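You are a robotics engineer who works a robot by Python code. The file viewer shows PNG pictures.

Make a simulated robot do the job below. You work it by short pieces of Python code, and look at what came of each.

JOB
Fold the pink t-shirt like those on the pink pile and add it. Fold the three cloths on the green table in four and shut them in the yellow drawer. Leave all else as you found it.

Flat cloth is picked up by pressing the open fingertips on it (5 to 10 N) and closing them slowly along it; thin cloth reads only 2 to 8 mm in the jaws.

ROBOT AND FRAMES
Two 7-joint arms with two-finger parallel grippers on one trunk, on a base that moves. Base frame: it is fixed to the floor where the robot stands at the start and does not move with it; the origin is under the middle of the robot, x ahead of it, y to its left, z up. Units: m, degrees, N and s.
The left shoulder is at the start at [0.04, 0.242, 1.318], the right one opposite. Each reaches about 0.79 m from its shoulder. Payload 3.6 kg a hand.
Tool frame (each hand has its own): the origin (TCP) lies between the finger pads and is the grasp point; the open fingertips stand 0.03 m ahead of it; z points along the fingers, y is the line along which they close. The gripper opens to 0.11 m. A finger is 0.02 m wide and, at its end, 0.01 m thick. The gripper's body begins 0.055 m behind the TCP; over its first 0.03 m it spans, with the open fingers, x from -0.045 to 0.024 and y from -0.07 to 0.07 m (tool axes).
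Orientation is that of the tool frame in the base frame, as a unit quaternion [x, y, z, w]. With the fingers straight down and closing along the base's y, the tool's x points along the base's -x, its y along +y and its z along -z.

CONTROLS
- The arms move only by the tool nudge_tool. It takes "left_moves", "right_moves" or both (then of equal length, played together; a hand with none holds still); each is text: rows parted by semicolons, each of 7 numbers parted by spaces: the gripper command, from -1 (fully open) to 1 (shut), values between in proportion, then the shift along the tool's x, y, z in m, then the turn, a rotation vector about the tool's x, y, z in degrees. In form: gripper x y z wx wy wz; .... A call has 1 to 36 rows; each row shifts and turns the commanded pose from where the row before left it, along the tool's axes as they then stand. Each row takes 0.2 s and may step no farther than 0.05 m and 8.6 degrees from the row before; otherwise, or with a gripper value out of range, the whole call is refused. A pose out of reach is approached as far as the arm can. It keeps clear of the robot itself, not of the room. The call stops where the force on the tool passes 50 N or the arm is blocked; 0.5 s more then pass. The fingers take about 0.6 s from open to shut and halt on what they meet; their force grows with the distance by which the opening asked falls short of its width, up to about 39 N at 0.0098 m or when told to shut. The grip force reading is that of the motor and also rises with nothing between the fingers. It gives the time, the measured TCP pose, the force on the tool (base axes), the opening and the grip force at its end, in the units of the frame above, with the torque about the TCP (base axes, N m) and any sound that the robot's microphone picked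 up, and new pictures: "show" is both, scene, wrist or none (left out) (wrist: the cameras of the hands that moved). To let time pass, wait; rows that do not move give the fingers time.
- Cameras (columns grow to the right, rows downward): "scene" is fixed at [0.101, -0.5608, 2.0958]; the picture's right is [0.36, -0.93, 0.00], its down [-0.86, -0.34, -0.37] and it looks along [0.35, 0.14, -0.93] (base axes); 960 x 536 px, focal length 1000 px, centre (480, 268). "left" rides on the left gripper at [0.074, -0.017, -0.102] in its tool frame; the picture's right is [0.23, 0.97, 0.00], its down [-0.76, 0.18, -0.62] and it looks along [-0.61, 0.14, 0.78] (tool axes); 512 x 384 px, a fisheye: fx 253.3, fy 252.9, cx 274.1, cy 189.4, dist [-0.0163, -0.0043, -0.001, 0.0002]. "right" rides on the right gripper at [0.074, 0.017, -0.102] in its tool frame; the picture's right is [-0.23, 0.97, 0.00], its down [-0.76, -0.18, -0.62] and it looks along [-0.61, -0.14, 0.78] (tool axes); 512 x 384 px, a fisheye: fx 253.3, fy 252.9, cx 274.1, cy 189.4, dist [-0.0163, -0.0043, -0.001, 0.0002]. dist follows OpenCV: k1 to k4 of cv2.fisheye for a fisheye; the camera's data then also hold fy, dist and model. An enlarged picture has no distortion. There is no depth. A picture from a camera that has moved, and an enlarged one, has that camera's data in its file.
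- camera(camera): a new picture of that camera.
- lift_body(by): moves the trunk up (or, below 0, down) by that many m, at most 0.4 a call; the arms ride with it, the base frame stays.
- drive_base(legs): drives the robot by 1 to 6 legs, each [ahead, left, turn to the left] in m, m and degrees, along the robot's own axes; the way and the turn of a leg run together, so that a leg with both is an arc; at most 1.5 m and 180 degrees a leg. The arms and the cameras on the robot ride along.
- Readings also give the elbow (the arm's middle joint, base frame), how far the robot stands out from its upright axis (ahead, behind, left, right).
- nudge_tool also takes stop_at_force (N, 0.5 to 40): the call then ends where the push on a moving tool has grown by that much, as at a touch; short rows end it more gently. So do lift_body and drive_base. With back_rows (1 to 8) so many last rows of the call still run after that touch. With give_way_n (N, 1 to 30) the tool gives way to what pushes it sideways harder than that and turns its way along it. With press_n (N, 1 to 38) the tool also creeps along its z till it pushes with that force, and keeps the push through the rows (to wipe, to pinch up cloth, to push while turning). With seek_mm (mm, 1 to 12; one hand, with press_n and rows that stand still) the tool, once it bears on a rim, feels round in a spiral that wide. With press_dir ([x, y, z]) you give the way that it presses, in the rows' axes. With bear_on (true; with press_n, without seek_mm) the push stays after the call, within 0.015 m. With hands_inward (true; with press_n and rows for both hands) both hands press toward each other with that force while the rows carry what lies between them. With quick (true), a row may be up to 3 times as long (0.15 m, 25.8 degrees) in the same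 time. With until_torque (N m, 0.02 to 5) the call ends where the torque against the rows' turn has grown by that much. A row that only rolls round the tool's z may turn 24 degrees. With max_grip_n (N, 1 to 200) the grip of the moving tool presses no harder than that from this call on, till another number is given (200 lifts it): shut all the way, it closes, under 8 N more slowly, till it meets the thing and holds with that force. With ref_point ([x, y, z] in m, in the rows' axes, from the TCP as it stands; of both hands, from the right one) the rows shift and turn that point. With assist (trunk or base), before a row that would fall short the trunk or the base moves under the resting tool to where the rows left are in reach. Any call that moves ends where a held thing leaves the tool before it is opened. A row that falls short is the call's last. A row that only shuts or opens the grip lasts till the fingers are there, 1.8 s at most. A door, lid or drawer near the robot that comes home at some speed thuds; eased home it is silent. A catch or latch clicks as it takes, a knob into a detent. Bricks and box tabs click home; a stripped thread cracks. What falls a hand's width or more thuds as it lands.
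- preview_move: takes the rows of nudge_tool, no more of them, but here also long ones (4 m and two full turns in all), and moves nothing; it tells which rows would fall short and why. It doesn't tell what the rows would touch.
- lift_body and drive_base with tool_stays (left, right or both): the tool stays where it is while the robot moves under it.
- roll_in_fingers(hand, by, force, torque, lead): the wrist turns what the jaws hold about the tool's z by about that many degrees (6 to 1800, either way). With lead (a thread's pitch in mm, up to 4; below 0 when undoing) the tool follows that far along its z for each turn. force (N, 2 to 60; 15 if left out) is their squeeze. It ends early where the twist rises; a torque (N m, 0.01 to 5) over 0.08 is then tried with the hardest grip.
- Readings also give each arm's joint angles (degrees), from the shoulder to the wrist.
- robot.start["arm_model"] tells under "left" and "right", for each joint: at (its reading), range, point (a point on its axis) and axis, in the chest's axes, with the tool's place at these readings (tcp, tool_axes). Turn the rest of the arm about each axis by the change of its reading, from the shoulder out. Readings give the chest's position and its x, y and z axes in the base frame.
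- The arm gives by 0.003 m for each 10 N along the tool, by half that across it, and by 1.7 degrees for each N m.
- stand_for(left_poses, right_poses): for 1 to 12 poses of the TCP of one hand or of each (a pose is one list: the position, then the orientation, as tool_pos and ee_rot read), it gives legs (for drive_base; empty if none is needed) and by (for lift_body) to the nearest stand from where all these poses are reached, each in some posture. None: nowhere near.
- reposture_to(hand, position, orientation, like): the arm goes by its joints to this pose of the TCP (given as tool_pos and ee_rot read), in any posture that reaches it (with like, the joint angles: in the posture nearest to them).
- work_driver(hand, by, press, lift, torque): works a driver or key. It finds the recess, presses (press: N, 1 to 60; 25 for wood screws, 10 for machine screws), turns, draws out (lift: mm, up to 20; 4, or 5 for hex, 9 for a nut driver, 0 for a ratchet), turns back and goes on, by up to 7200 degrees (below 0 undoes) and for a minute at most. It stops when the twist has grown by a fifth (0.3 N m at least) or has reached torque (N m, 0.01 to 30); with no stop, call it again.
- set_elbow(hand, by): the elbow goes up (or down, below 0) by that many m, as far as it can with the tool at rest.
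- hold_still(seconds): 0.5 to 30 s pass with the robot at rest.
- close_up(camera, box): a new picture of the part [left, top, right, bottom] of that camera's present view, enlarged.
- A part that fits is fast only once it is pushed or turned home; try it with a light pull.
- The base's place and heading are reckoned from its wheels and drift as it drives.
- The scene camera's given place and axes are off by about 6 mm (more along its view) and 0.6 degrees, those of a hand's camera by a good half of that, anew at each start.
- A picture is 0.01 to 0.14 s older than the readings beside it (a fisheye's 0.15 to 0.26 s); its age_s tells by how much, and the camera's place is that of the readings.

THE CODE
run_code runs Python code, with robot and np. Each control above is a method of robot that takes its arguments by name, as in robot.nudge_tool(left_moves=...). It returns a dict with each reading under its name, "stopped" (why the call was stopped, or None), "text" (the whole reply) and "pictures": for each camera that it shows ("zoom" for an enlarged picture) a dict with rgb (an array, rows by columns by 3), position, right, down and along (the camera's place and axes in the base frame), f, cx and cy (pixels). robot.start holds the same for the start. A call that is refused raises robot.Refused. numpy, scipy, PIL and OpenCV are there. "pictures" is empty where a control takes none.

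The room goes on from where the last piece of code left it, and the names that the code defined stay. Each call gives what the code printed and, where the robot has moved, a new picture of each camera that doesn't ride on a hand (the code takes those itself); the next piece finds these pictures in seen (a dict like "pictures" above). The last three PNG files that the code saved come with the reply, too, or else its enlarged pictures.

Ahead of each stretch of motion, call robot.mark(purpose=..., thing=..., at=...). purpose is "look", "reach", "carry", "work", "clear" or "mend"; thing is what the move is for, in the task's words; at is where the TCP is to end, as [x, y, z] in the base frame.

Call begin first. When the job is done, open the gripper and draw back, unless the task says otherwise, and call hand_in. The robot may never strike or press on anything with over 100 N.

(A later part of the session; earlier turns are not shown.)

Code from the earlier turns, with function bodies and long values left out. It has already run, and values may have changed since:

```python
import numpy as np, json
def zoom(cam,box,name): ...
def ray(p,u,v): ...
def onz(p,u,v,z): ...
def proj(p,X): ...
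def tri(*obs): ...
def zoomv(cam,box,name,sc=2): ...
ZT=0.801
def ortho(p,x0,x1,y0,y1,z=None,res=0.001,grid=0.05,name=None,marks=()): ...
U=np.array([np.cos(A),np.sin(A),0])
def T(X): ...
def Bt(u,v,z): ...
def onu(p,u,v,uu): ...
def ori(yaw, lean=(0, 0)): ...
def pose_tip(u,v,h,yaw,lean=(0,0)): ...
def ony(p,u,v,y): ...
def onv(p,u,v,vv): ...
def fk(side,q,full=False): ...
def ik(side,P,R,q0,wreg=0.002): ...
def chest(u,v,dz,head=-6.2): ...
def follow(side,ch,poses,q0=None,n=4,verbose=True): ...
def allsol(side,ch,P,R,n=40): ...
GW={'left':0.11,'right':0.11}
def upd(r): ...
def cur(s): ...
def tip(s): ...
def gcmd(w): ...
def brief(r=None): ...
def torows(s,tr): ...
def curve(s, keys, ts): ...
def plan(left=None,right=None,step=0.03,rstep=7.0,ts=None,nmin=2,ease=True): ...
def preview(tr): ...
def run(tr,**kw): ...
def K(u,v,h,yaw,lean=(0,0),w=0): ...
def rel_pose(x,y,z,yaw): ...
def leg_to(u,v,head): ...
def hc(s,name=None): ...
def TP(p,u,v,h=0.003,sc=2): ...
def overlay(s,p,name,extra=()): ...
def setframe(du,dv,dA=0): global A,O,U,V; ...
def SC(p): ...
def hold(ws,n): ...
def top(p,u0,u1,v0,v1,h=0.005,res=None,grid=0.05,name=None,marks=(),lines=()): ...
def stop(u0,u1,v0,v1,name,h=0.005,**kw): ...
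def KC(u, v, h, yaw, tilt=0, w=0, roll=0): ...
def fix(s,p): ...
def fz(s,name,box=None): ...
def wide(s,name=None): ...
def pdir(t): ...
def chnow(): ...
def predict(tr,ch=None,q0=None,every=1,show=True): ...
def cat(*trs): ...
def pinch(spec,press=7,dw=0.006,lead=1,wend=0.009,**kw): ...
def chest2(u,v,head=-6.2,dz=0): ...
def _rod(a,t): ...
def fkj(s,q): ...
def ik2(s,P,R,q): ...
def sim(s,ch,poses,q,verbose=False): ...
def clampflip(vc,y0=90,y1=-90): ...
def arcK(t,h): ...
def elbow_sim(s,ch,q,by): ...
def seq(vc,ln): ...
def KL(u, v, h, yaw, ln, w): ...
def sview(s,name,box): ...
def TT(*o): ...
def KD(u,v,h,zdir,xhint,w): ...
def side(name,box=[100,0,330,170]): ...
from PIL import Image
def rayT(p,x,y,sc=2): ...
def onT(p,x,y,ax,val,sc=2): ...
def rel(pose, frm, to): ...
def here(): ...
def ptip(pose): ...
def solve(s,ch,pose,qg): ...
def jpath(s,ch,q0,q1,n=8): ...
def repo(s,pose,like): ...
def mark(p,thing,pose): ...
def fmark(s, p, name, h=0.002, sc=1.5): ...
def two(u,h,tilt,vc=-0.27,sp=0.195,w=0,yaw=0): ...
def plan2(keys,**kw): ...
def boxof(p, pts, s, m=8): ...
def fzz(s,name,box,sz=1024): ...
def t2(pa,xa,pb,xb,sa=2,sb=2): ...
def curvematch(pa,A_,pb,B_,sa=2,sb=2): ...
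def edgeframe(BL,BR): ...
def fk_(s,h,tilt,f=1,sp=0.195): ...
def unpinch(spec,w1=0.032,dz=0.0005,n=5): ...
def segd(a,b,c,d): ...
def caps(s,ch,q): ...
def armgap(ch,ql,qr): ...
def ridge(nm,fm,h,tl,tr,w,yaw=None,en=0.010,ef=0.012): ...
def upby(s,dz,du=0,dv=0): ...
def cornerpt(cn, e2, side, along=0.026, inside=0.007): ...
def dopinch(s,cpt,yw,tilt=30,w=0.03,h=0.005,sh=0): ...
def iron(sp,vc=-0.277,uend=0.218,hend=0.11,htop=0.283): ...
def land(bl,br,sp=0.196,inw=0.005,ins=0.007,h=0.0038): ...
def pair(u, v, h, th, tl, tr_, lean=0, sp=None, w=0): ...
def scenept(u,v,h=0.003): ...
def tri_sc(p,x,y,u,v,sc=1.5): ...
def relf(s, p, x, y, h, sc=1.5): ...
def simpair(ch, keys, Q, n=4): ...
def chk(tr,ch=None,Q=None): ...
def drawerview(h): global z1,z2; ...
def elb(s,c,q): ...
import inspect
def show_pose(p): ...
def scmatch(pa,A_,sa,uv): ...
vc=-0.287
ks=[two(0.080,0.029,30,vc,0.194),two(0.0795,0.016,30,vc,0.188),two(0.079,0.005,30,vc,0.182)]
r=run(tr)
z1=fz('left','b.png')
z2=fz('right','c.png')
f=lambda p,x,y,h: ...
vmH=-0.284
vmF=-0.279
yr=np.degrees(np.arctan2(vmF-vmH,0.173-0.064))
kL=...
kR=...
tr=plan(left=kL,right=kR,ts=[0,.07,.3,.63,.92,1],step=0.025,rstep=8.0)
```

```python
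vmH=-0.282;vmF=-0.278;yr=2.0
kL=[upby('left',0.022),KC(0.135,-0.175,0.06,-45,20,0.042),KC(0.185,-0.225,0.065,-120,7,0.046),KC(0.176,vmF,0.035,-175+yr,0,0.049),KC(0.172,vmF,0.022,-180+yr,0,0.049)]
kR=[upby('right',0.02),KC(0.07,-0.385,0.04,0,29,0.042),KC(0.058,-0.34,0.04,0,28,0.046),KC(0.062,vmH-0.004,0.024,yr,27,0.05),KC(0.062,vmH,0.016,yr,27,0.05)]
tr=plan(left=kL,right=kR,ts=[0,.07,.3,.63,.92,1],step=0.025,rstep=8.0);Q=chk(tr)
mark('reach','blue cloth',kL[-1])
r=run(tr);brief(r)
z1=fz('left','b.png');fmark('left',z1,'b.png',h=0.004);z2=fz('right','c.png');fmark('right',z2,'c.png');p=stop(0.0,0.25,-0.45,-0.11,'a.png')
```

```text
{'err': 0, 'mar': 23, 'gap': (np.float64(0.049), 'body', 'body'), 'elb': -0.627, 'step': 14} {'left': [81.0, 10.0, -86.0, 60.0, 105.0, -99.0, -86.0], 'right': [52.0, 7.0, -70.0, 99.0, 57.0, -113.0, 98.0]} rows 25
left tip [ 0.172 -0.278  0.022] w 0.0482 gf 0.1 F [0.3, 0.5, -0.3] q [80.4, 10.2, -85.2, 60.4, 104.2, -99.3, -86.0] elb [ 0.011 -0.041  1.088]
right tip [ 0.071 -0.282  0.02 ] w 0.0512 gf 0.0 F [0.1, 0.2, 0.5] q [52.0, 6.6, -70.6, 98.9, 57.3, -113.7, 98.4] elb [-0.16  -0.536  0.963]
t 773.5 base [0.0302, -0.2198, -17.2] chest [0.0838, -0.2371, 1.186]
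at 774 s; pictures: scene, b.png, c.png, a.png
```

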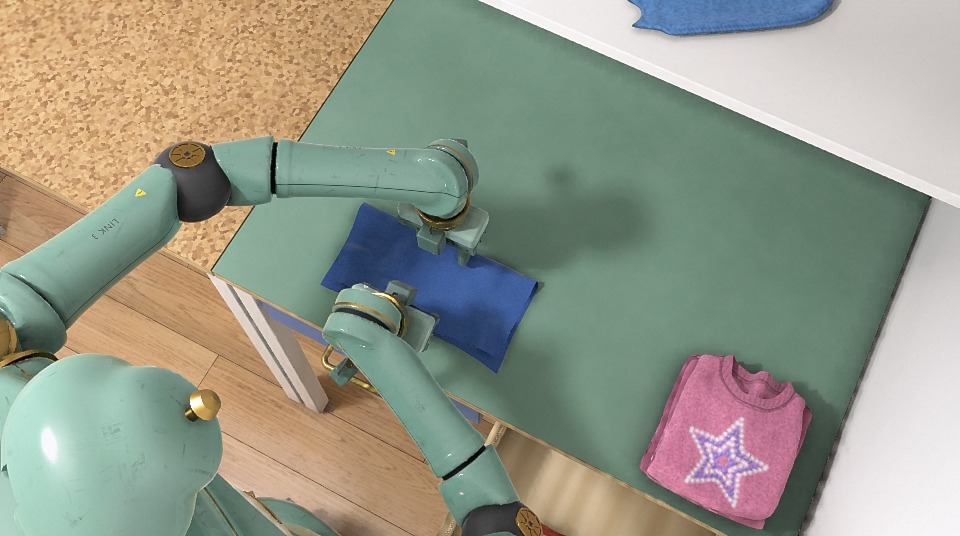

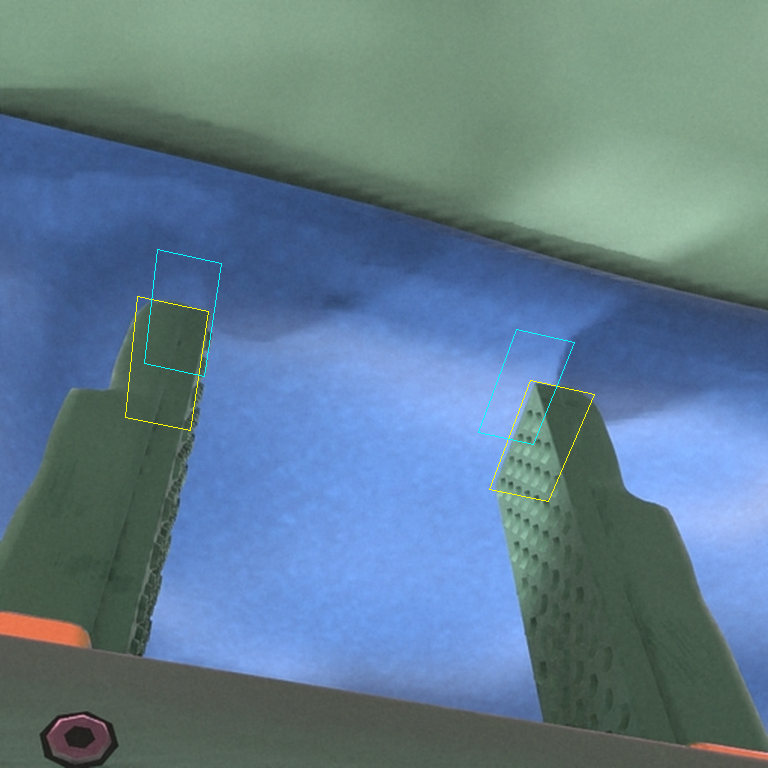

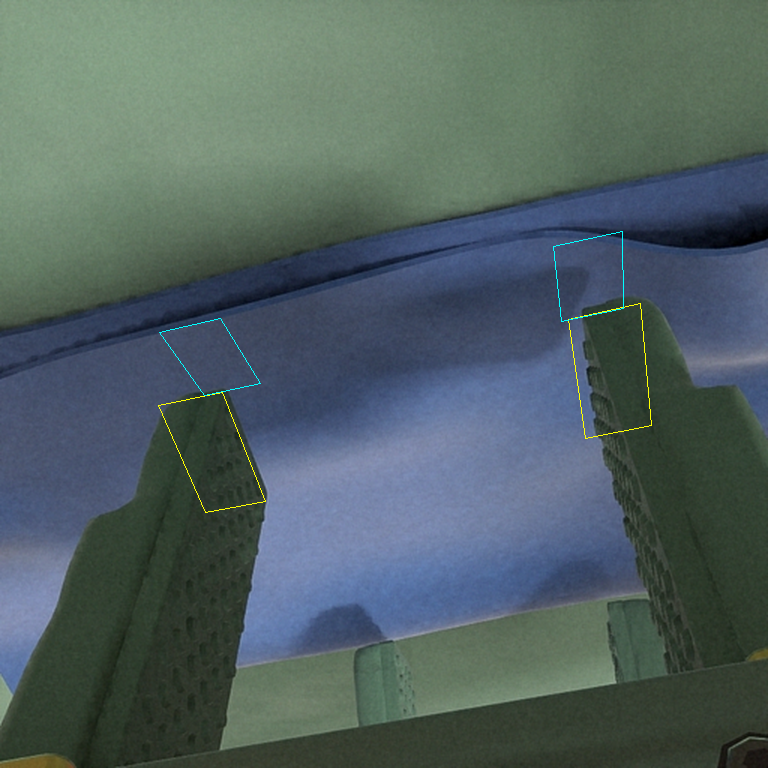

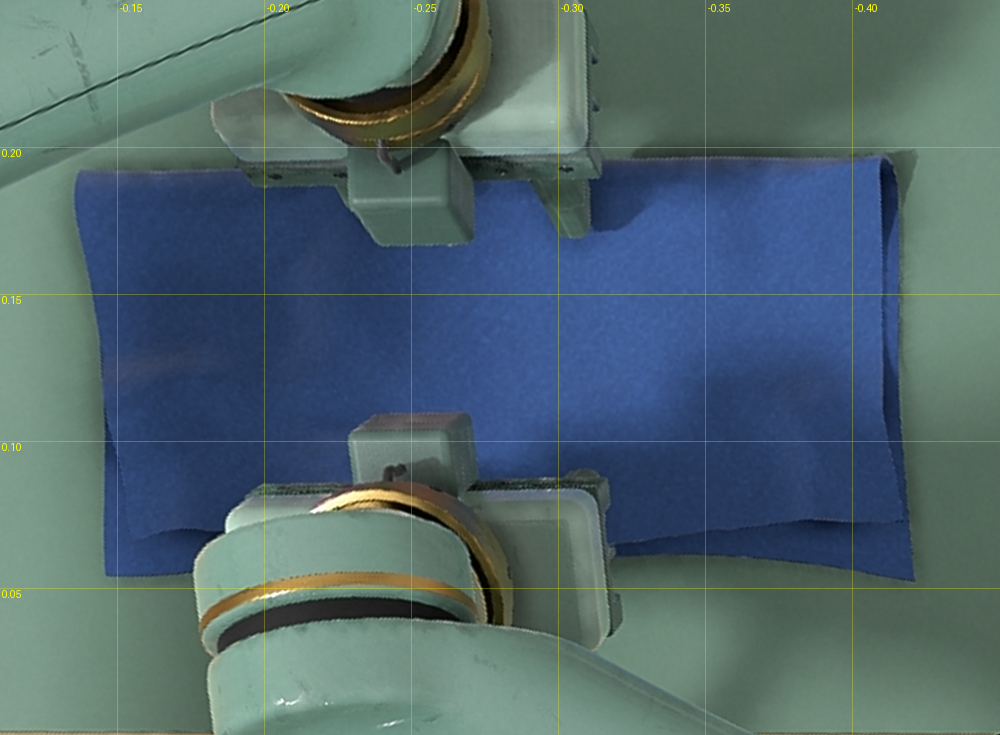

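```python
ks=[KC(0.168,vmF,0.013,-180+yr,0,0.049),KC(0.169,vmF,0.0045,-180+yr,0,0.049)]
tr=plan(left=ks,step=0.006)
mark('work','blue cloth',KC(0.176,vmF,0.004,-180+yr,0,0.049))
r=run(tr)
P,R=cur('left')
r=run({'left':[(P,R,0.049)]*2+[(P+U*0.0023*k,R,0.049) for k in (1,2,3)]},press_n=2.5);brief(r)
z1=fz('left','b.png');z2=fz('right','c.png');fmark('right',z2,'c.png');p=stop(0.0,0.25,-0.45,-0.11,'a.png')
```

```text
left tip [ 0.176 -0.278  0.004] w 0.0482 gf 0.1 F [-1.1, 0.6, 3.2] q [78.6, 8.5, -84.8, 56.2, 102.0, -97.1, -89.1] elb [ 0.007 -0.049  1.079]
right tip [ 0.071 -0.282  0.02 ] w 0.0512 gf 0.0 F [0.1, 0.1, 0.2] q [52.0, 6.7, -70.6, 99.0, 57.3, -113.6, 98.4] elb [-0.16  -0.536  0.963]
t 776.5 base [0.0302, -0.2198, -17.2] chest [0.0833, -0.237, 1.186]
at 776 s; pictures: scene, b.png, c.png, a.png
```

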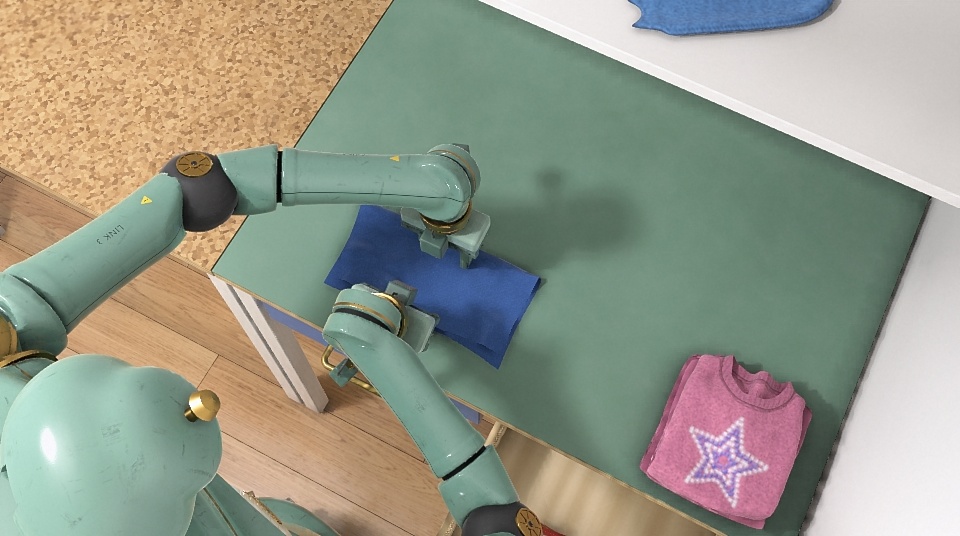

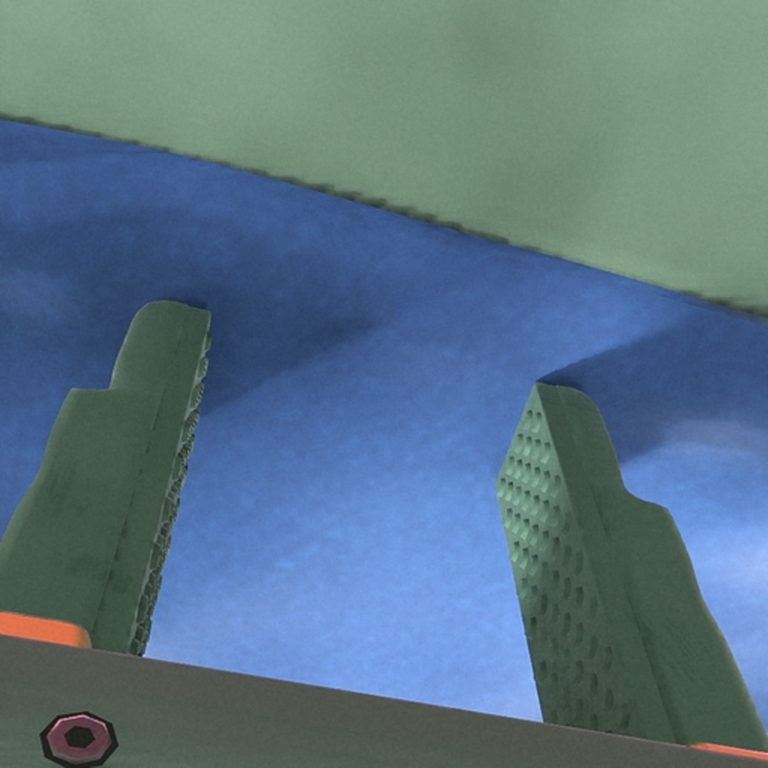

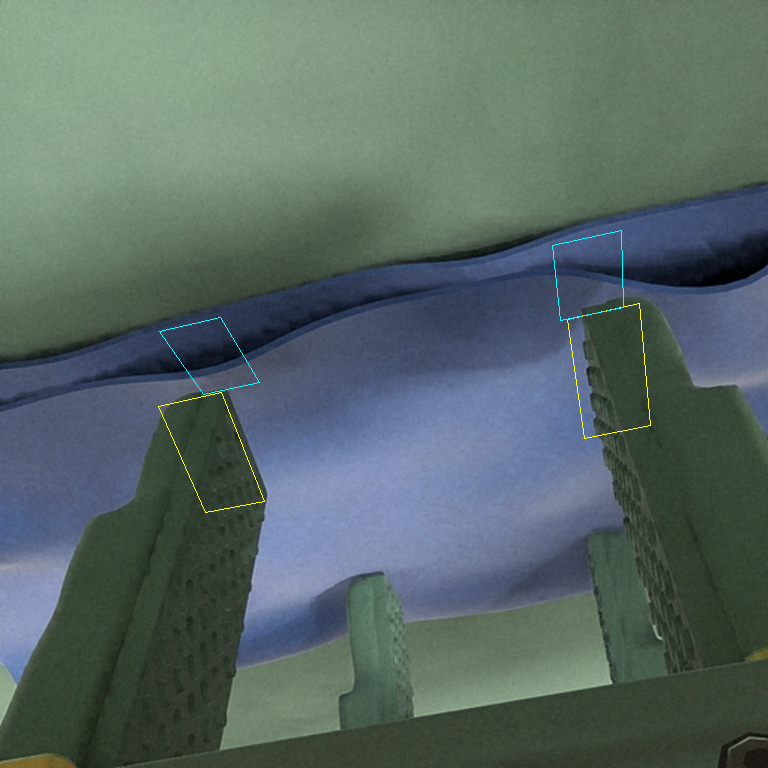

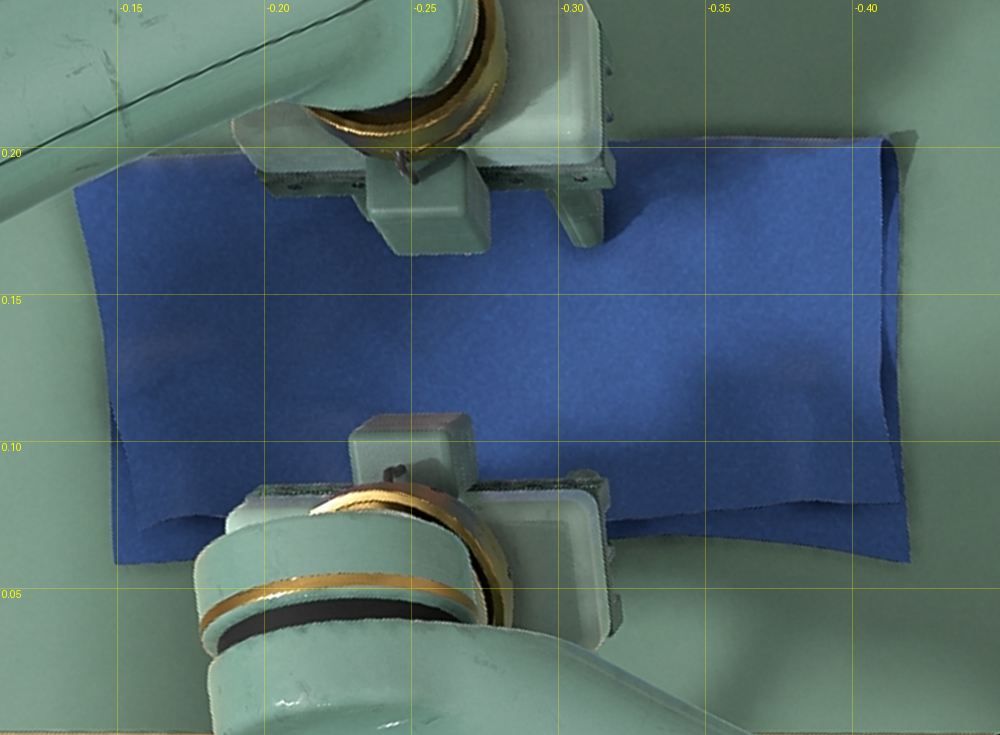

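```python
z2z=fzz('right','a.png',[185,125,335,215]) if False else None
print('bottom',[relf('right',z2,x,y,0.002).tolist() for x,y in [(100,347),(160,330),(220,312),(300,287),(400,265),(480,257),(555,237),(620,216),(700,200)]])
print('top',[relf('right',z2,x,y,0.004).tolist() for x,y in [(100,386),(160,374),(220,367),(300,330),(400,298),(480,281),(555,272),(620,282),(700,290)]])
Image.fromarray(z2['rgb']).crop((0,100,512,300)).resize((1536,600),Image.LANCZOS).save('a.png')
```

```text
bottom [[0.5, -45.7], [-0.4, -35.2], [-1.4, -25.1], [-2.9, -11.9], [-2.9, 3.4], [-0.8, 15.0], [-1.5, 26.1], [-2.8, 35.5], [-2.5, 46.6]]
top [[7.3, -49.1], [7.5, -38.8], [8.9, -29.1], [4.2, -14.2], [1.9, 2.2], [2.0, 14.4], [3.6, 25.4], [9.0, 34.9], [15.0, 47.2]]
at 776 s; pictures: a.png
```

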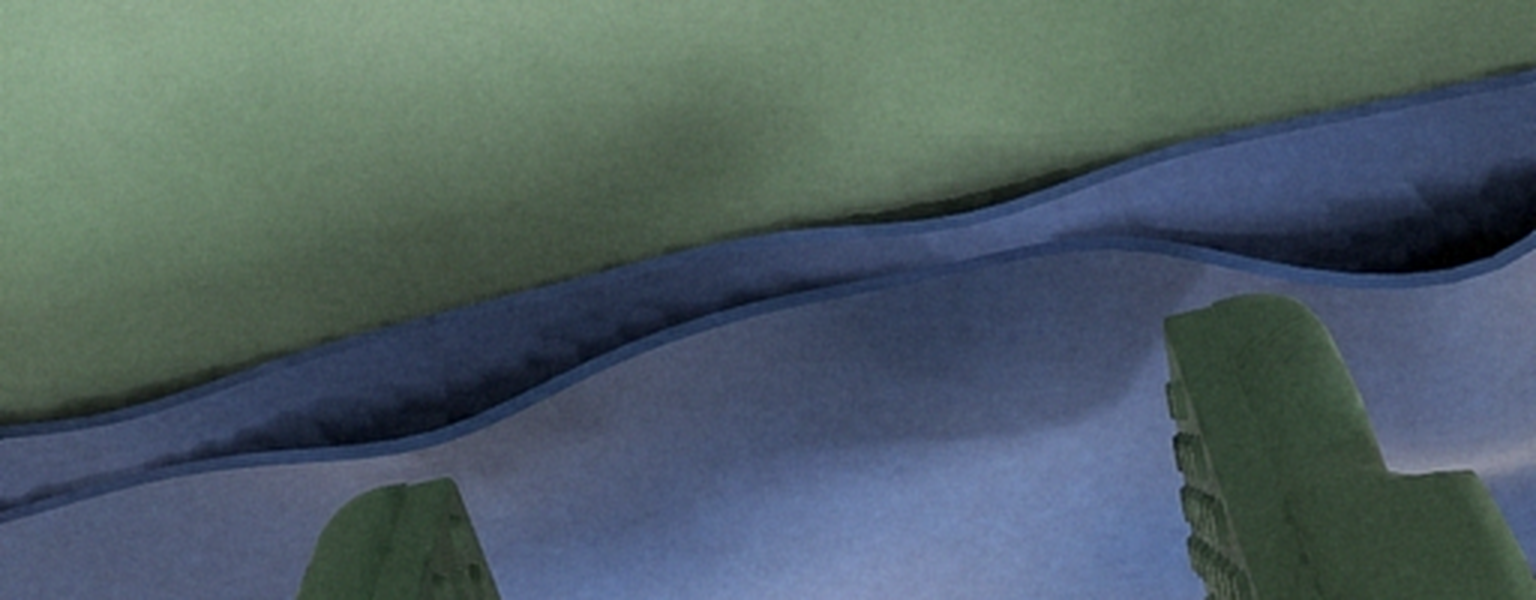

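```python
dnR=KC(0.064,vmH,0.003,yr,28,0.05)
tr=plan(right=[KC(0.064,vmH,0.010,yr,28,0.05),dnR],step=0.006)
mark('reach','blue cloth',dnR)
r=run(tr)
r=run(hold({'right':0.05},2),press_n=6.5,press_dir=pdir(28),bear_on=True);brief(r)
z2=fz('right','b.png')
print('bottom',[relf('right',z2,x,y,0.002).tolist() for x,y in [(160,400),(620,280)]])
```

```text
left tip [ 0.176 -0.278  0.004] w 0.0482 gf 0.1 F [-0.4, 0.4, 2.1] q [78.6, 8.5, -84.9, 56.2, 102.0, -97.0, -89.1] elb [ 0.007 -0.049  1.079]
right tip [ 0.074 -0.281  0.006] w 0.0501 gf 0.1 F [-1.8, 0.0, 7.5] q [51.3, 7.3, -71.9, 97.4, 53.6, -108.5, 96.1] elb [-0.164 -0.538  0.96 ]
t 778.4 base [0.0302, -0.2198, -17.2] chest [0.083, -0.2369, 1.1861]
bottom [[-2.0, -34.5], [-6.8, 32.8]]
at 778 s; pictures: scene, b.png
```

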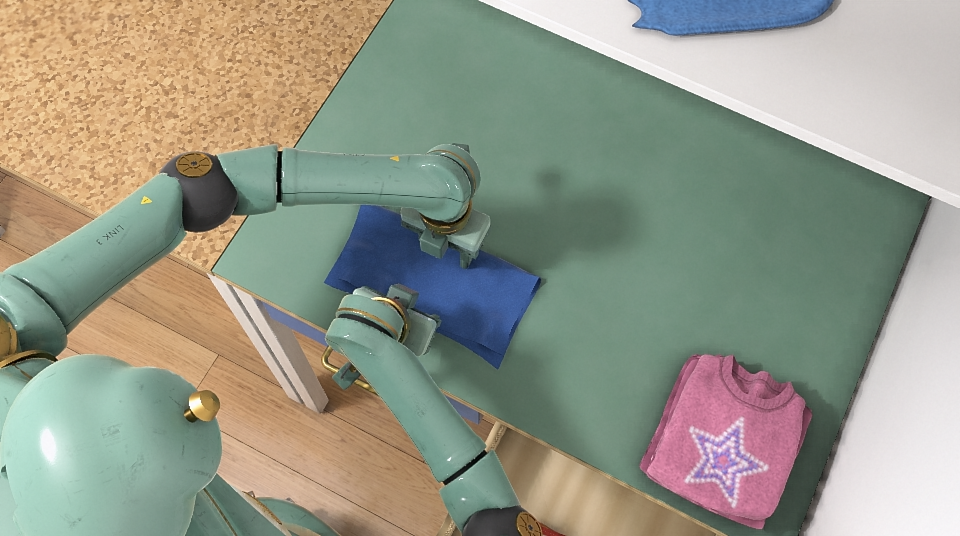

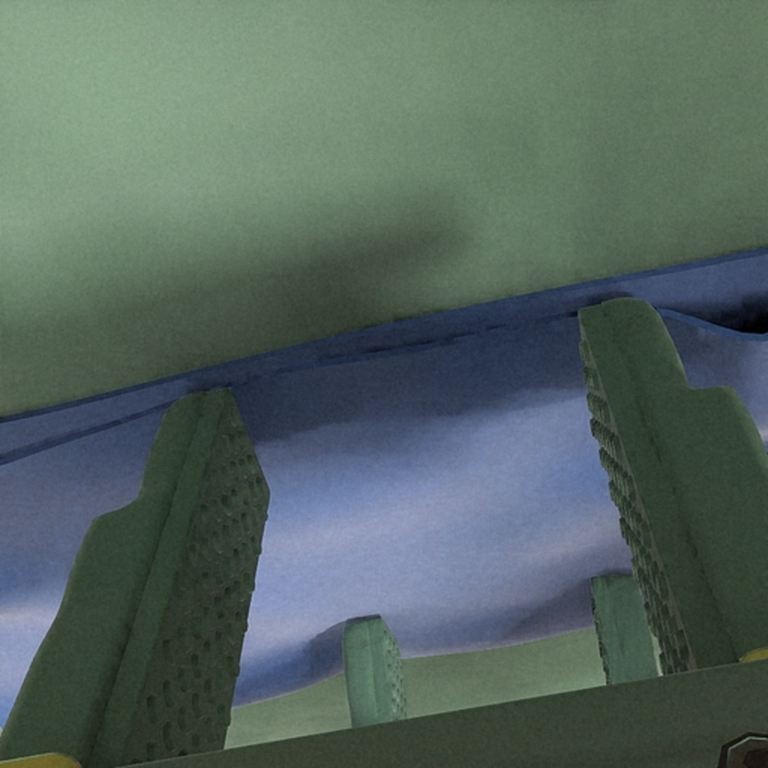

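```python
P,R=cur('left')
mark('work','blue cloth',(P+U*0.007,R,0))
r=run({'left':[(P+U*0.0023*k,R,0.049) for k in (1,2,3)]},press_n=2.5);brief(r)
z2=fz('right','b.png');z1=fz('left','c.png');p=stop(0.0,0.25,-0.45,-0.11,'a.png')
```

```text
left tip [ 0.182 -0.278  0.004] w 0.0482 gf 0.1 F [-2.5, 0.4, 2.9] q [78.7, 7.4, -84.3, 53.2, 102.1, -96.9, -91.1] elb [ 0.007 -0.055  1.08 ]
right tip [ 0.073 -0.281  0.006] w 0.0501 gf 0.0 F [1.6, 0.3, 5.3] q [51.2, 7.4, -71.9, 97.6, 53.4, -108.5, 96.1] elb [-0.165 -0.539  0.96 ]
t 779.4 base [0.0302, -0.2198, -17.1] chest [0.083, -0.2369, 1.1859]
at 779 s; pictures: scene, b.png, c.png, a.png
```

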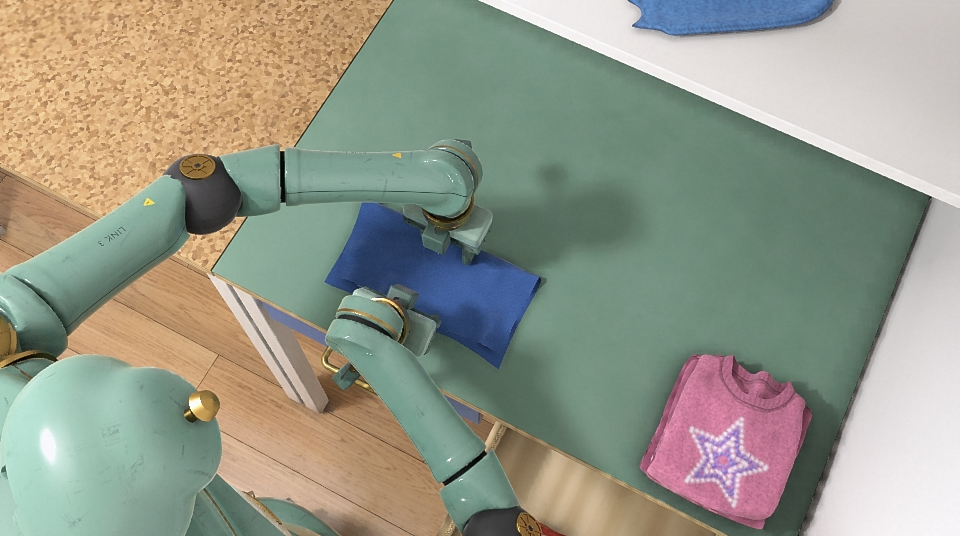

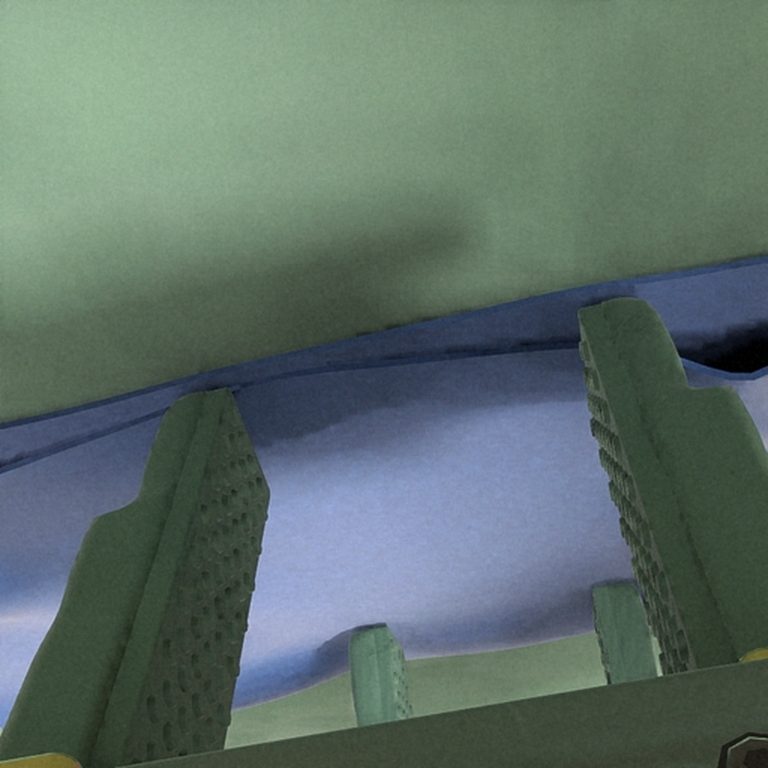

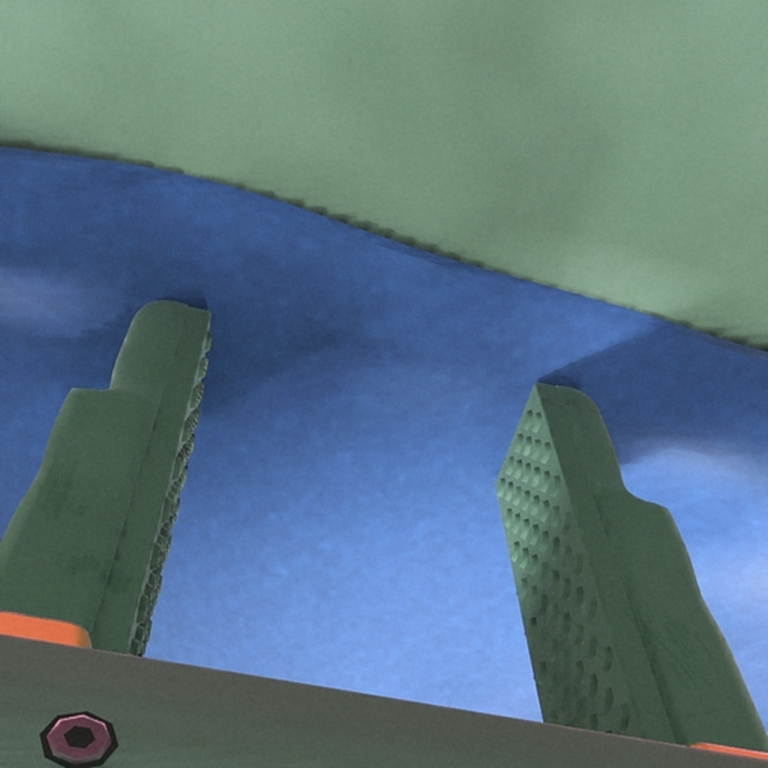

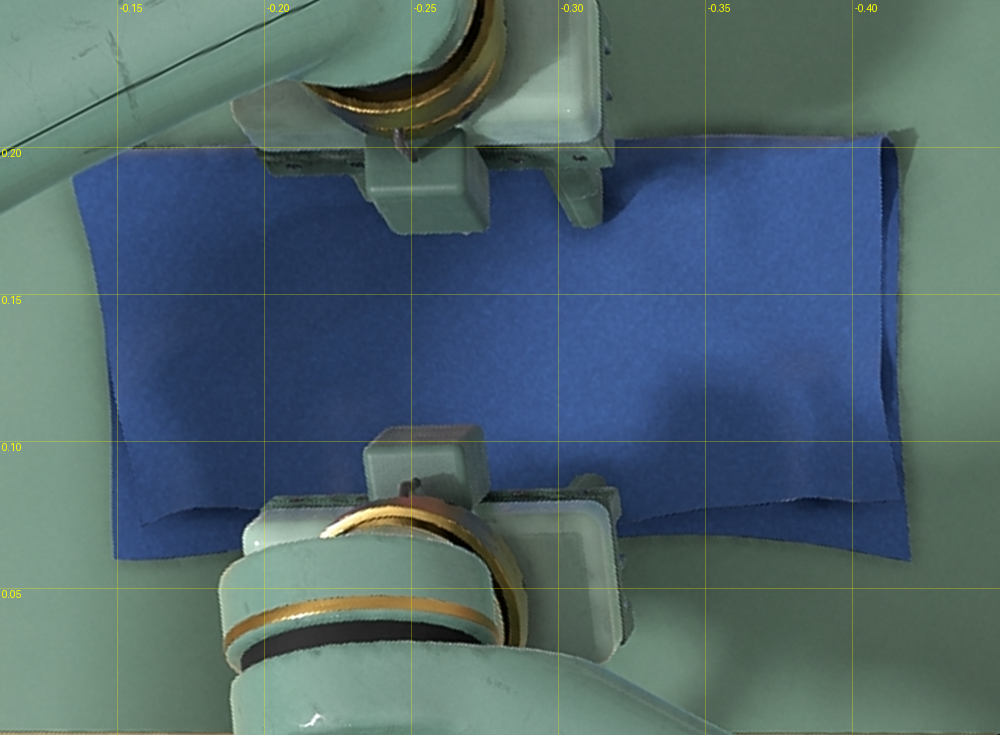

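```python
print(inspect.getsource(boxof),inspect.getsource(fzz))
zz1=fzz('right','a.png',[205,195,265,245])
zz2=fzz('right','b.png',[250,185,310,235])
```

```text
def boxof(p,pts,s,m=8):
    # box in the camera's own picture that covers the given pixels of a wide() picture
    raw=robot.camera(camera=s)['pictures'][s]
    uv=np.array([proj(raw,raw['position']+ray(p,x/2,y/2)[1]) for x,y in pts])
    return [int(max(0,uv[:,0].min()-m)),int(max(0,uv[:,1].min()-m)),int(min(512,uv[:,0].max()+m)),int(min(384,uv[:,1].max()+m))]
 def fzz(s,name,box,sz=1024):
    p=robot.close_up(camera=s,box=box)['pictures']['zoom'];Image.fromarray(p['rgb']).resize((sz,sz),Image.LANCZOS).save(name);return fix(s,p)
at 779 s; pictures: a.png, b.png
```

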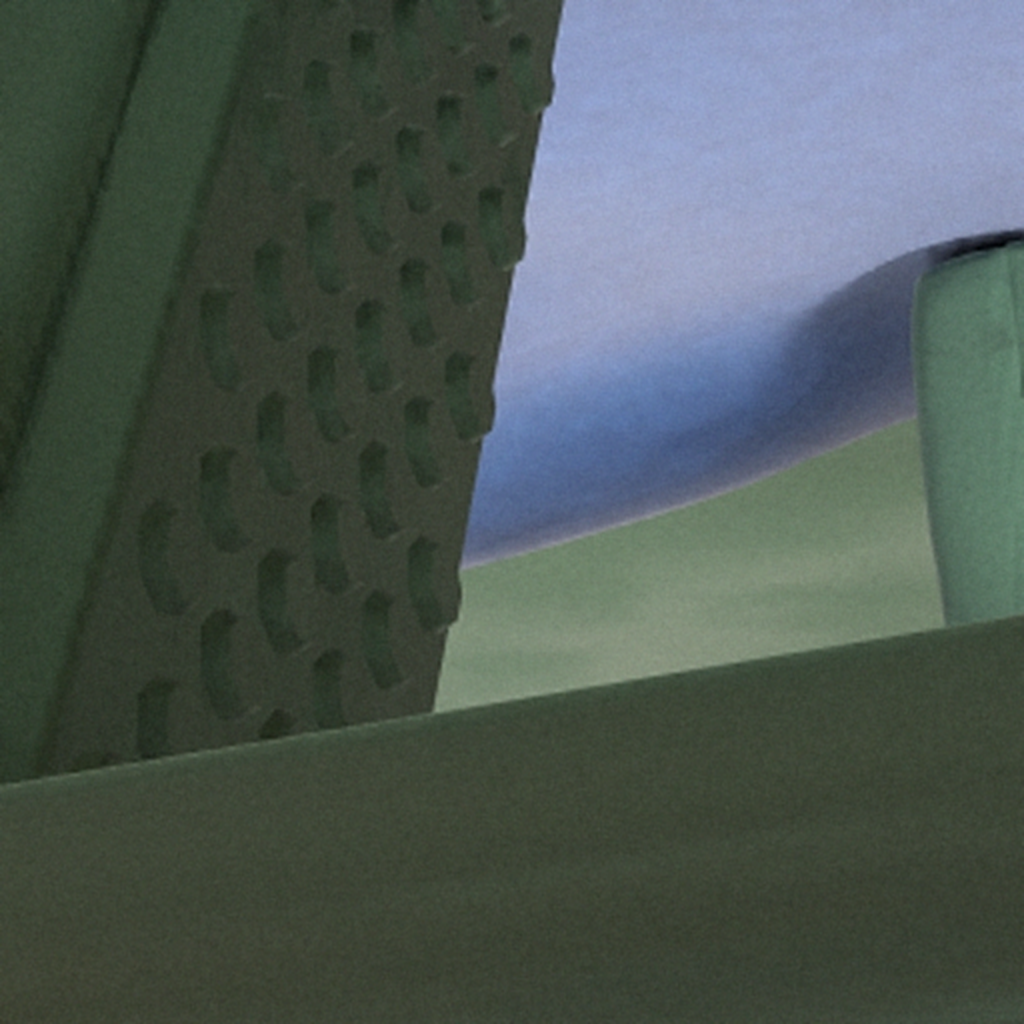

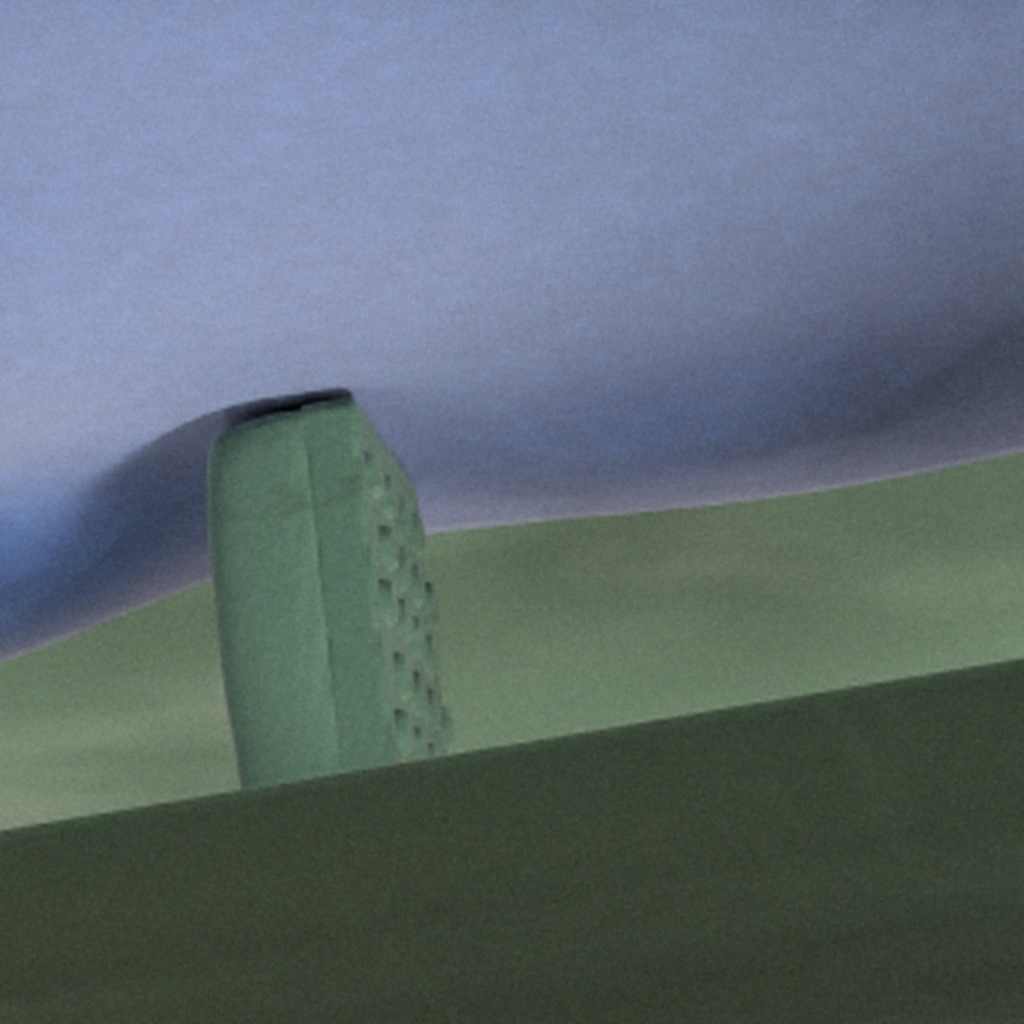

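```python
raw=robot.camera(camera='right')['pictures']['right']
for nm,(x,y) in (('a.png',(205,390)),('b.png',(615,305))):
    c=proj(raw,raw['position']+ray(z2,x/1.5,y/1.5)[1]);print(c)
    fzz('right',nm,[int(c[0]-24),int(c[1]-24),int(c[0]+24),int(c[1]+24)],sz=800)
```

```text
[223.87805759 145.53051146]
[324.88783088 125.32366828]
at 779 s; pictures: a.png, b.png
```

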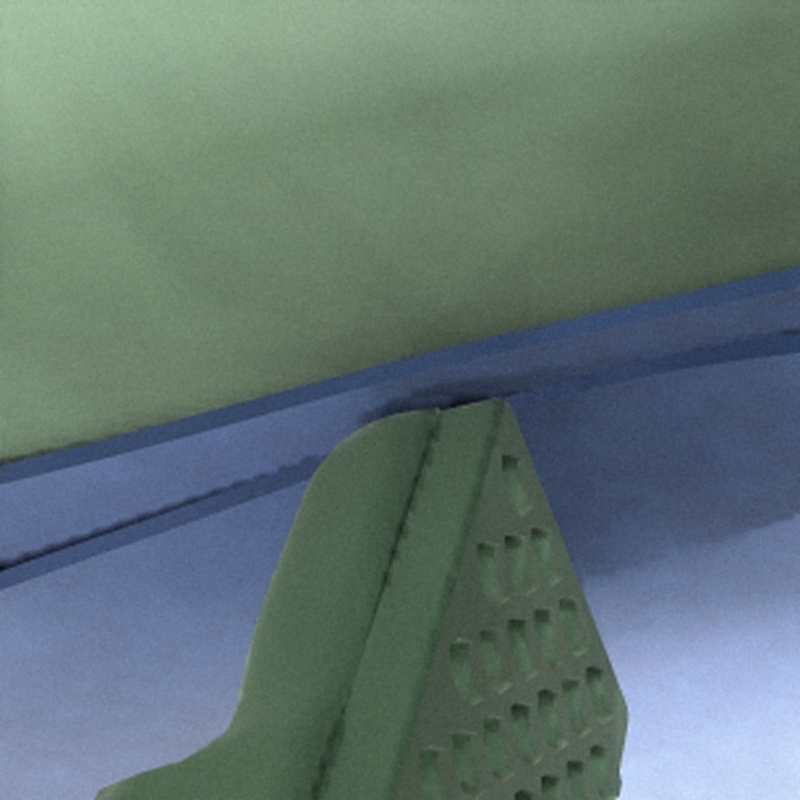

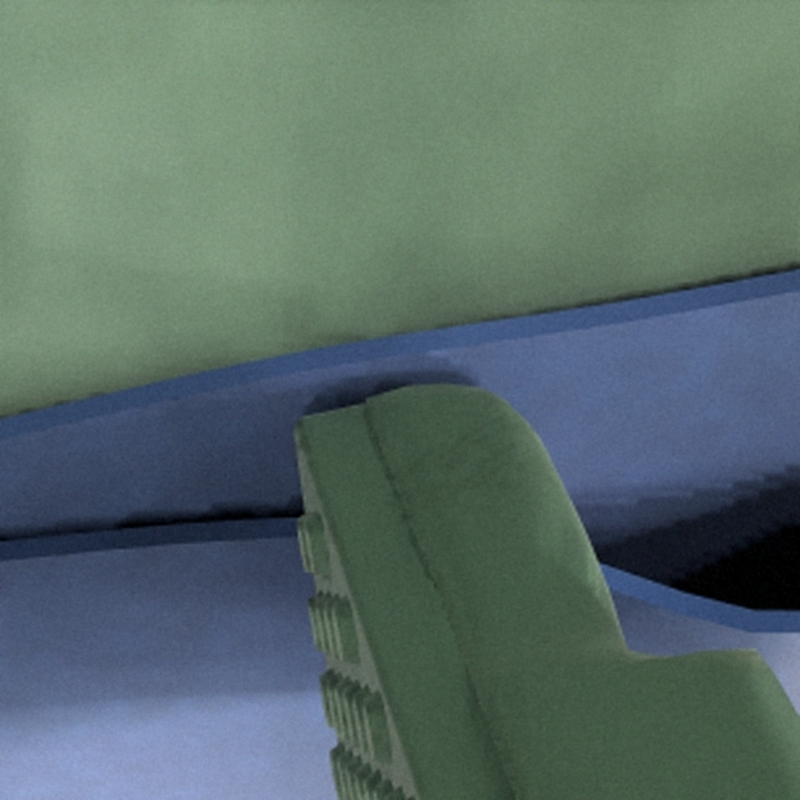

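```python
def pinch_r(press=8,dw=0.006,wend=0.009,duL=-0.002,duR=0.0):
    n=int(np.ceil((0.05-wend)/dw));tr={}
    for s,du in(('left',duL),('right',duR)):
        P,R=cur(s);w0=GW[s];t=[(P+U*du,R,w0)]
        for k in range(1,n+1): t.append((P+U*du,R,w0+(wend-w0)*k/n))
        t+=[(P+U*du,R,0)]*2;tr[s]=t
    return run(tr,press_n=press,press_dir=pdir(12))
mark('work','blue cloth',cur('right'))
r=pinch_r();brief(r)
z2=fz('right','b.png');z1=fz('left','c.png');p=stop(0.0,0.25,-0.45,-0.11,'a.png')
```

```text
left tip [ 0.182 -0.278  0.004] w 0.009 gf 39.1 F [-0.4, 0.5, 7.7] q [78.5, 7.9, -84.2, 54.5, 101.0, -96.6, -90.4] elb [ 0.007 -0.052  1.079]
right tip [ 0.074 -0.281  0.006] w 0.0059 gf 4.6 F [0.0, -0.7, 7.4] q [51.1, 7.1, -71.6, 97.3, 53.5, -108.7, 95.8] elb [-0.165 -0.537  0.959]
t 787.4 base [0.0302, -0.2199, -17.2] chest [0.0827, -0.2369, 1.186]
at 787 s; pictures: scene, b.png, c.png, a.png
```

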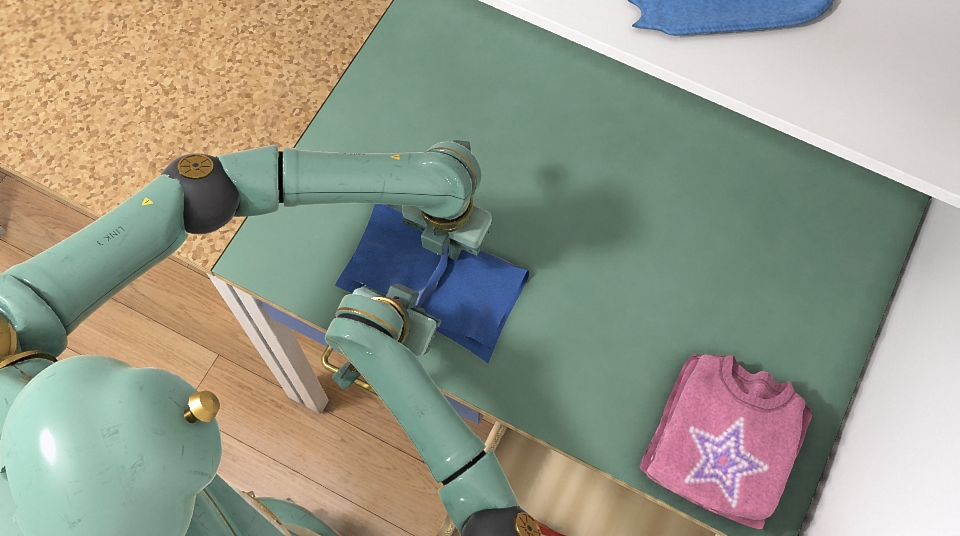

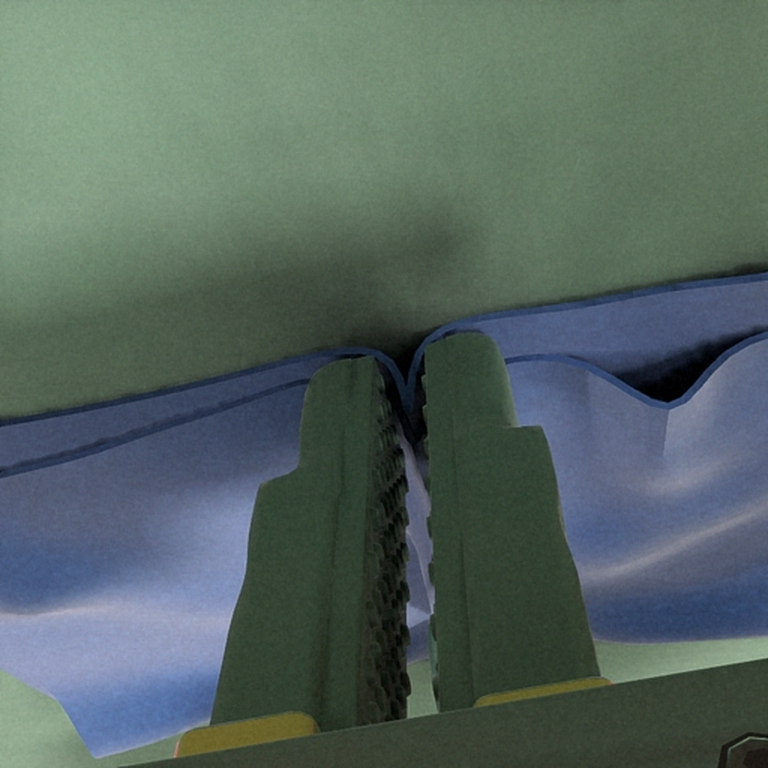

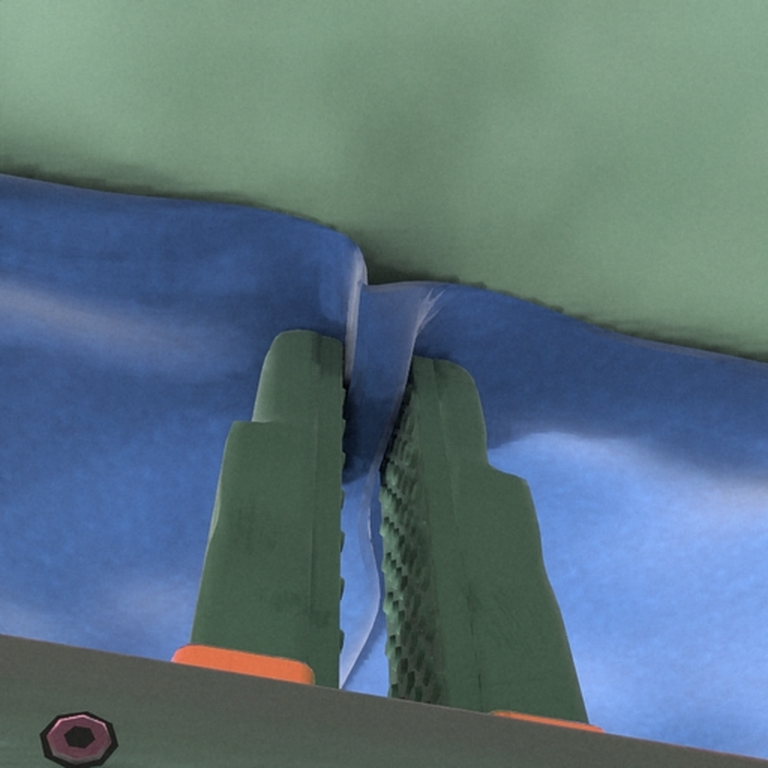

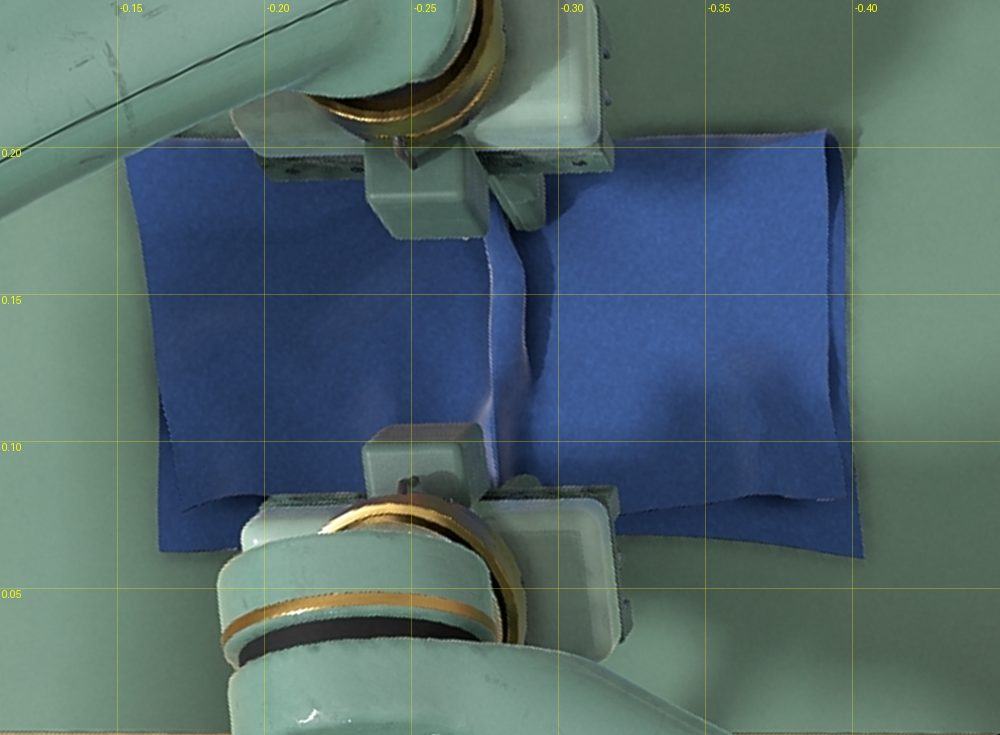

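```python
r=run(hold({'left':0,'right':0},3),press_n=3,press_dir=pdir(12));brief(r)
z2=fz('right','b.png');z1=fz('left','c.png')
raw=robot.camera(camera='right')['pictures']['right'];c=proj(raw,raw['position']+ray(z2,405/1.5,390/1.5)[1])
fzz('right','a.png',[int(c[0]-28),int(c[1]-28),int(c[0]+28),int(c[1]+28)],sz=800)
```

```text
left tip [ 0.181 -0.278  0.004] w 0.009 gf 39.4 F [0.8, 0.6, 2.6] q [78.5, 8.1, -84.3, 55.1, 101.0, -96.7, -90.0] elb [ 0.007 -0.051  1.079]
right tip [ 0.074 -0.281  0.006] w 0.0034 gf 38.9 F [0.2, 0.4, 3.7] q [51.0, 7.2, -71.6, 97.5, 53.5, -108.7, 95.9] elb [-0.165 -0.537  0.959]
t 788.6 base [0.0302, -0.2198, -17.2] chest [0.0835, -0.2369, 1.1859]
at 789 s; pictures: scene, b.png, c.png, a.png
```

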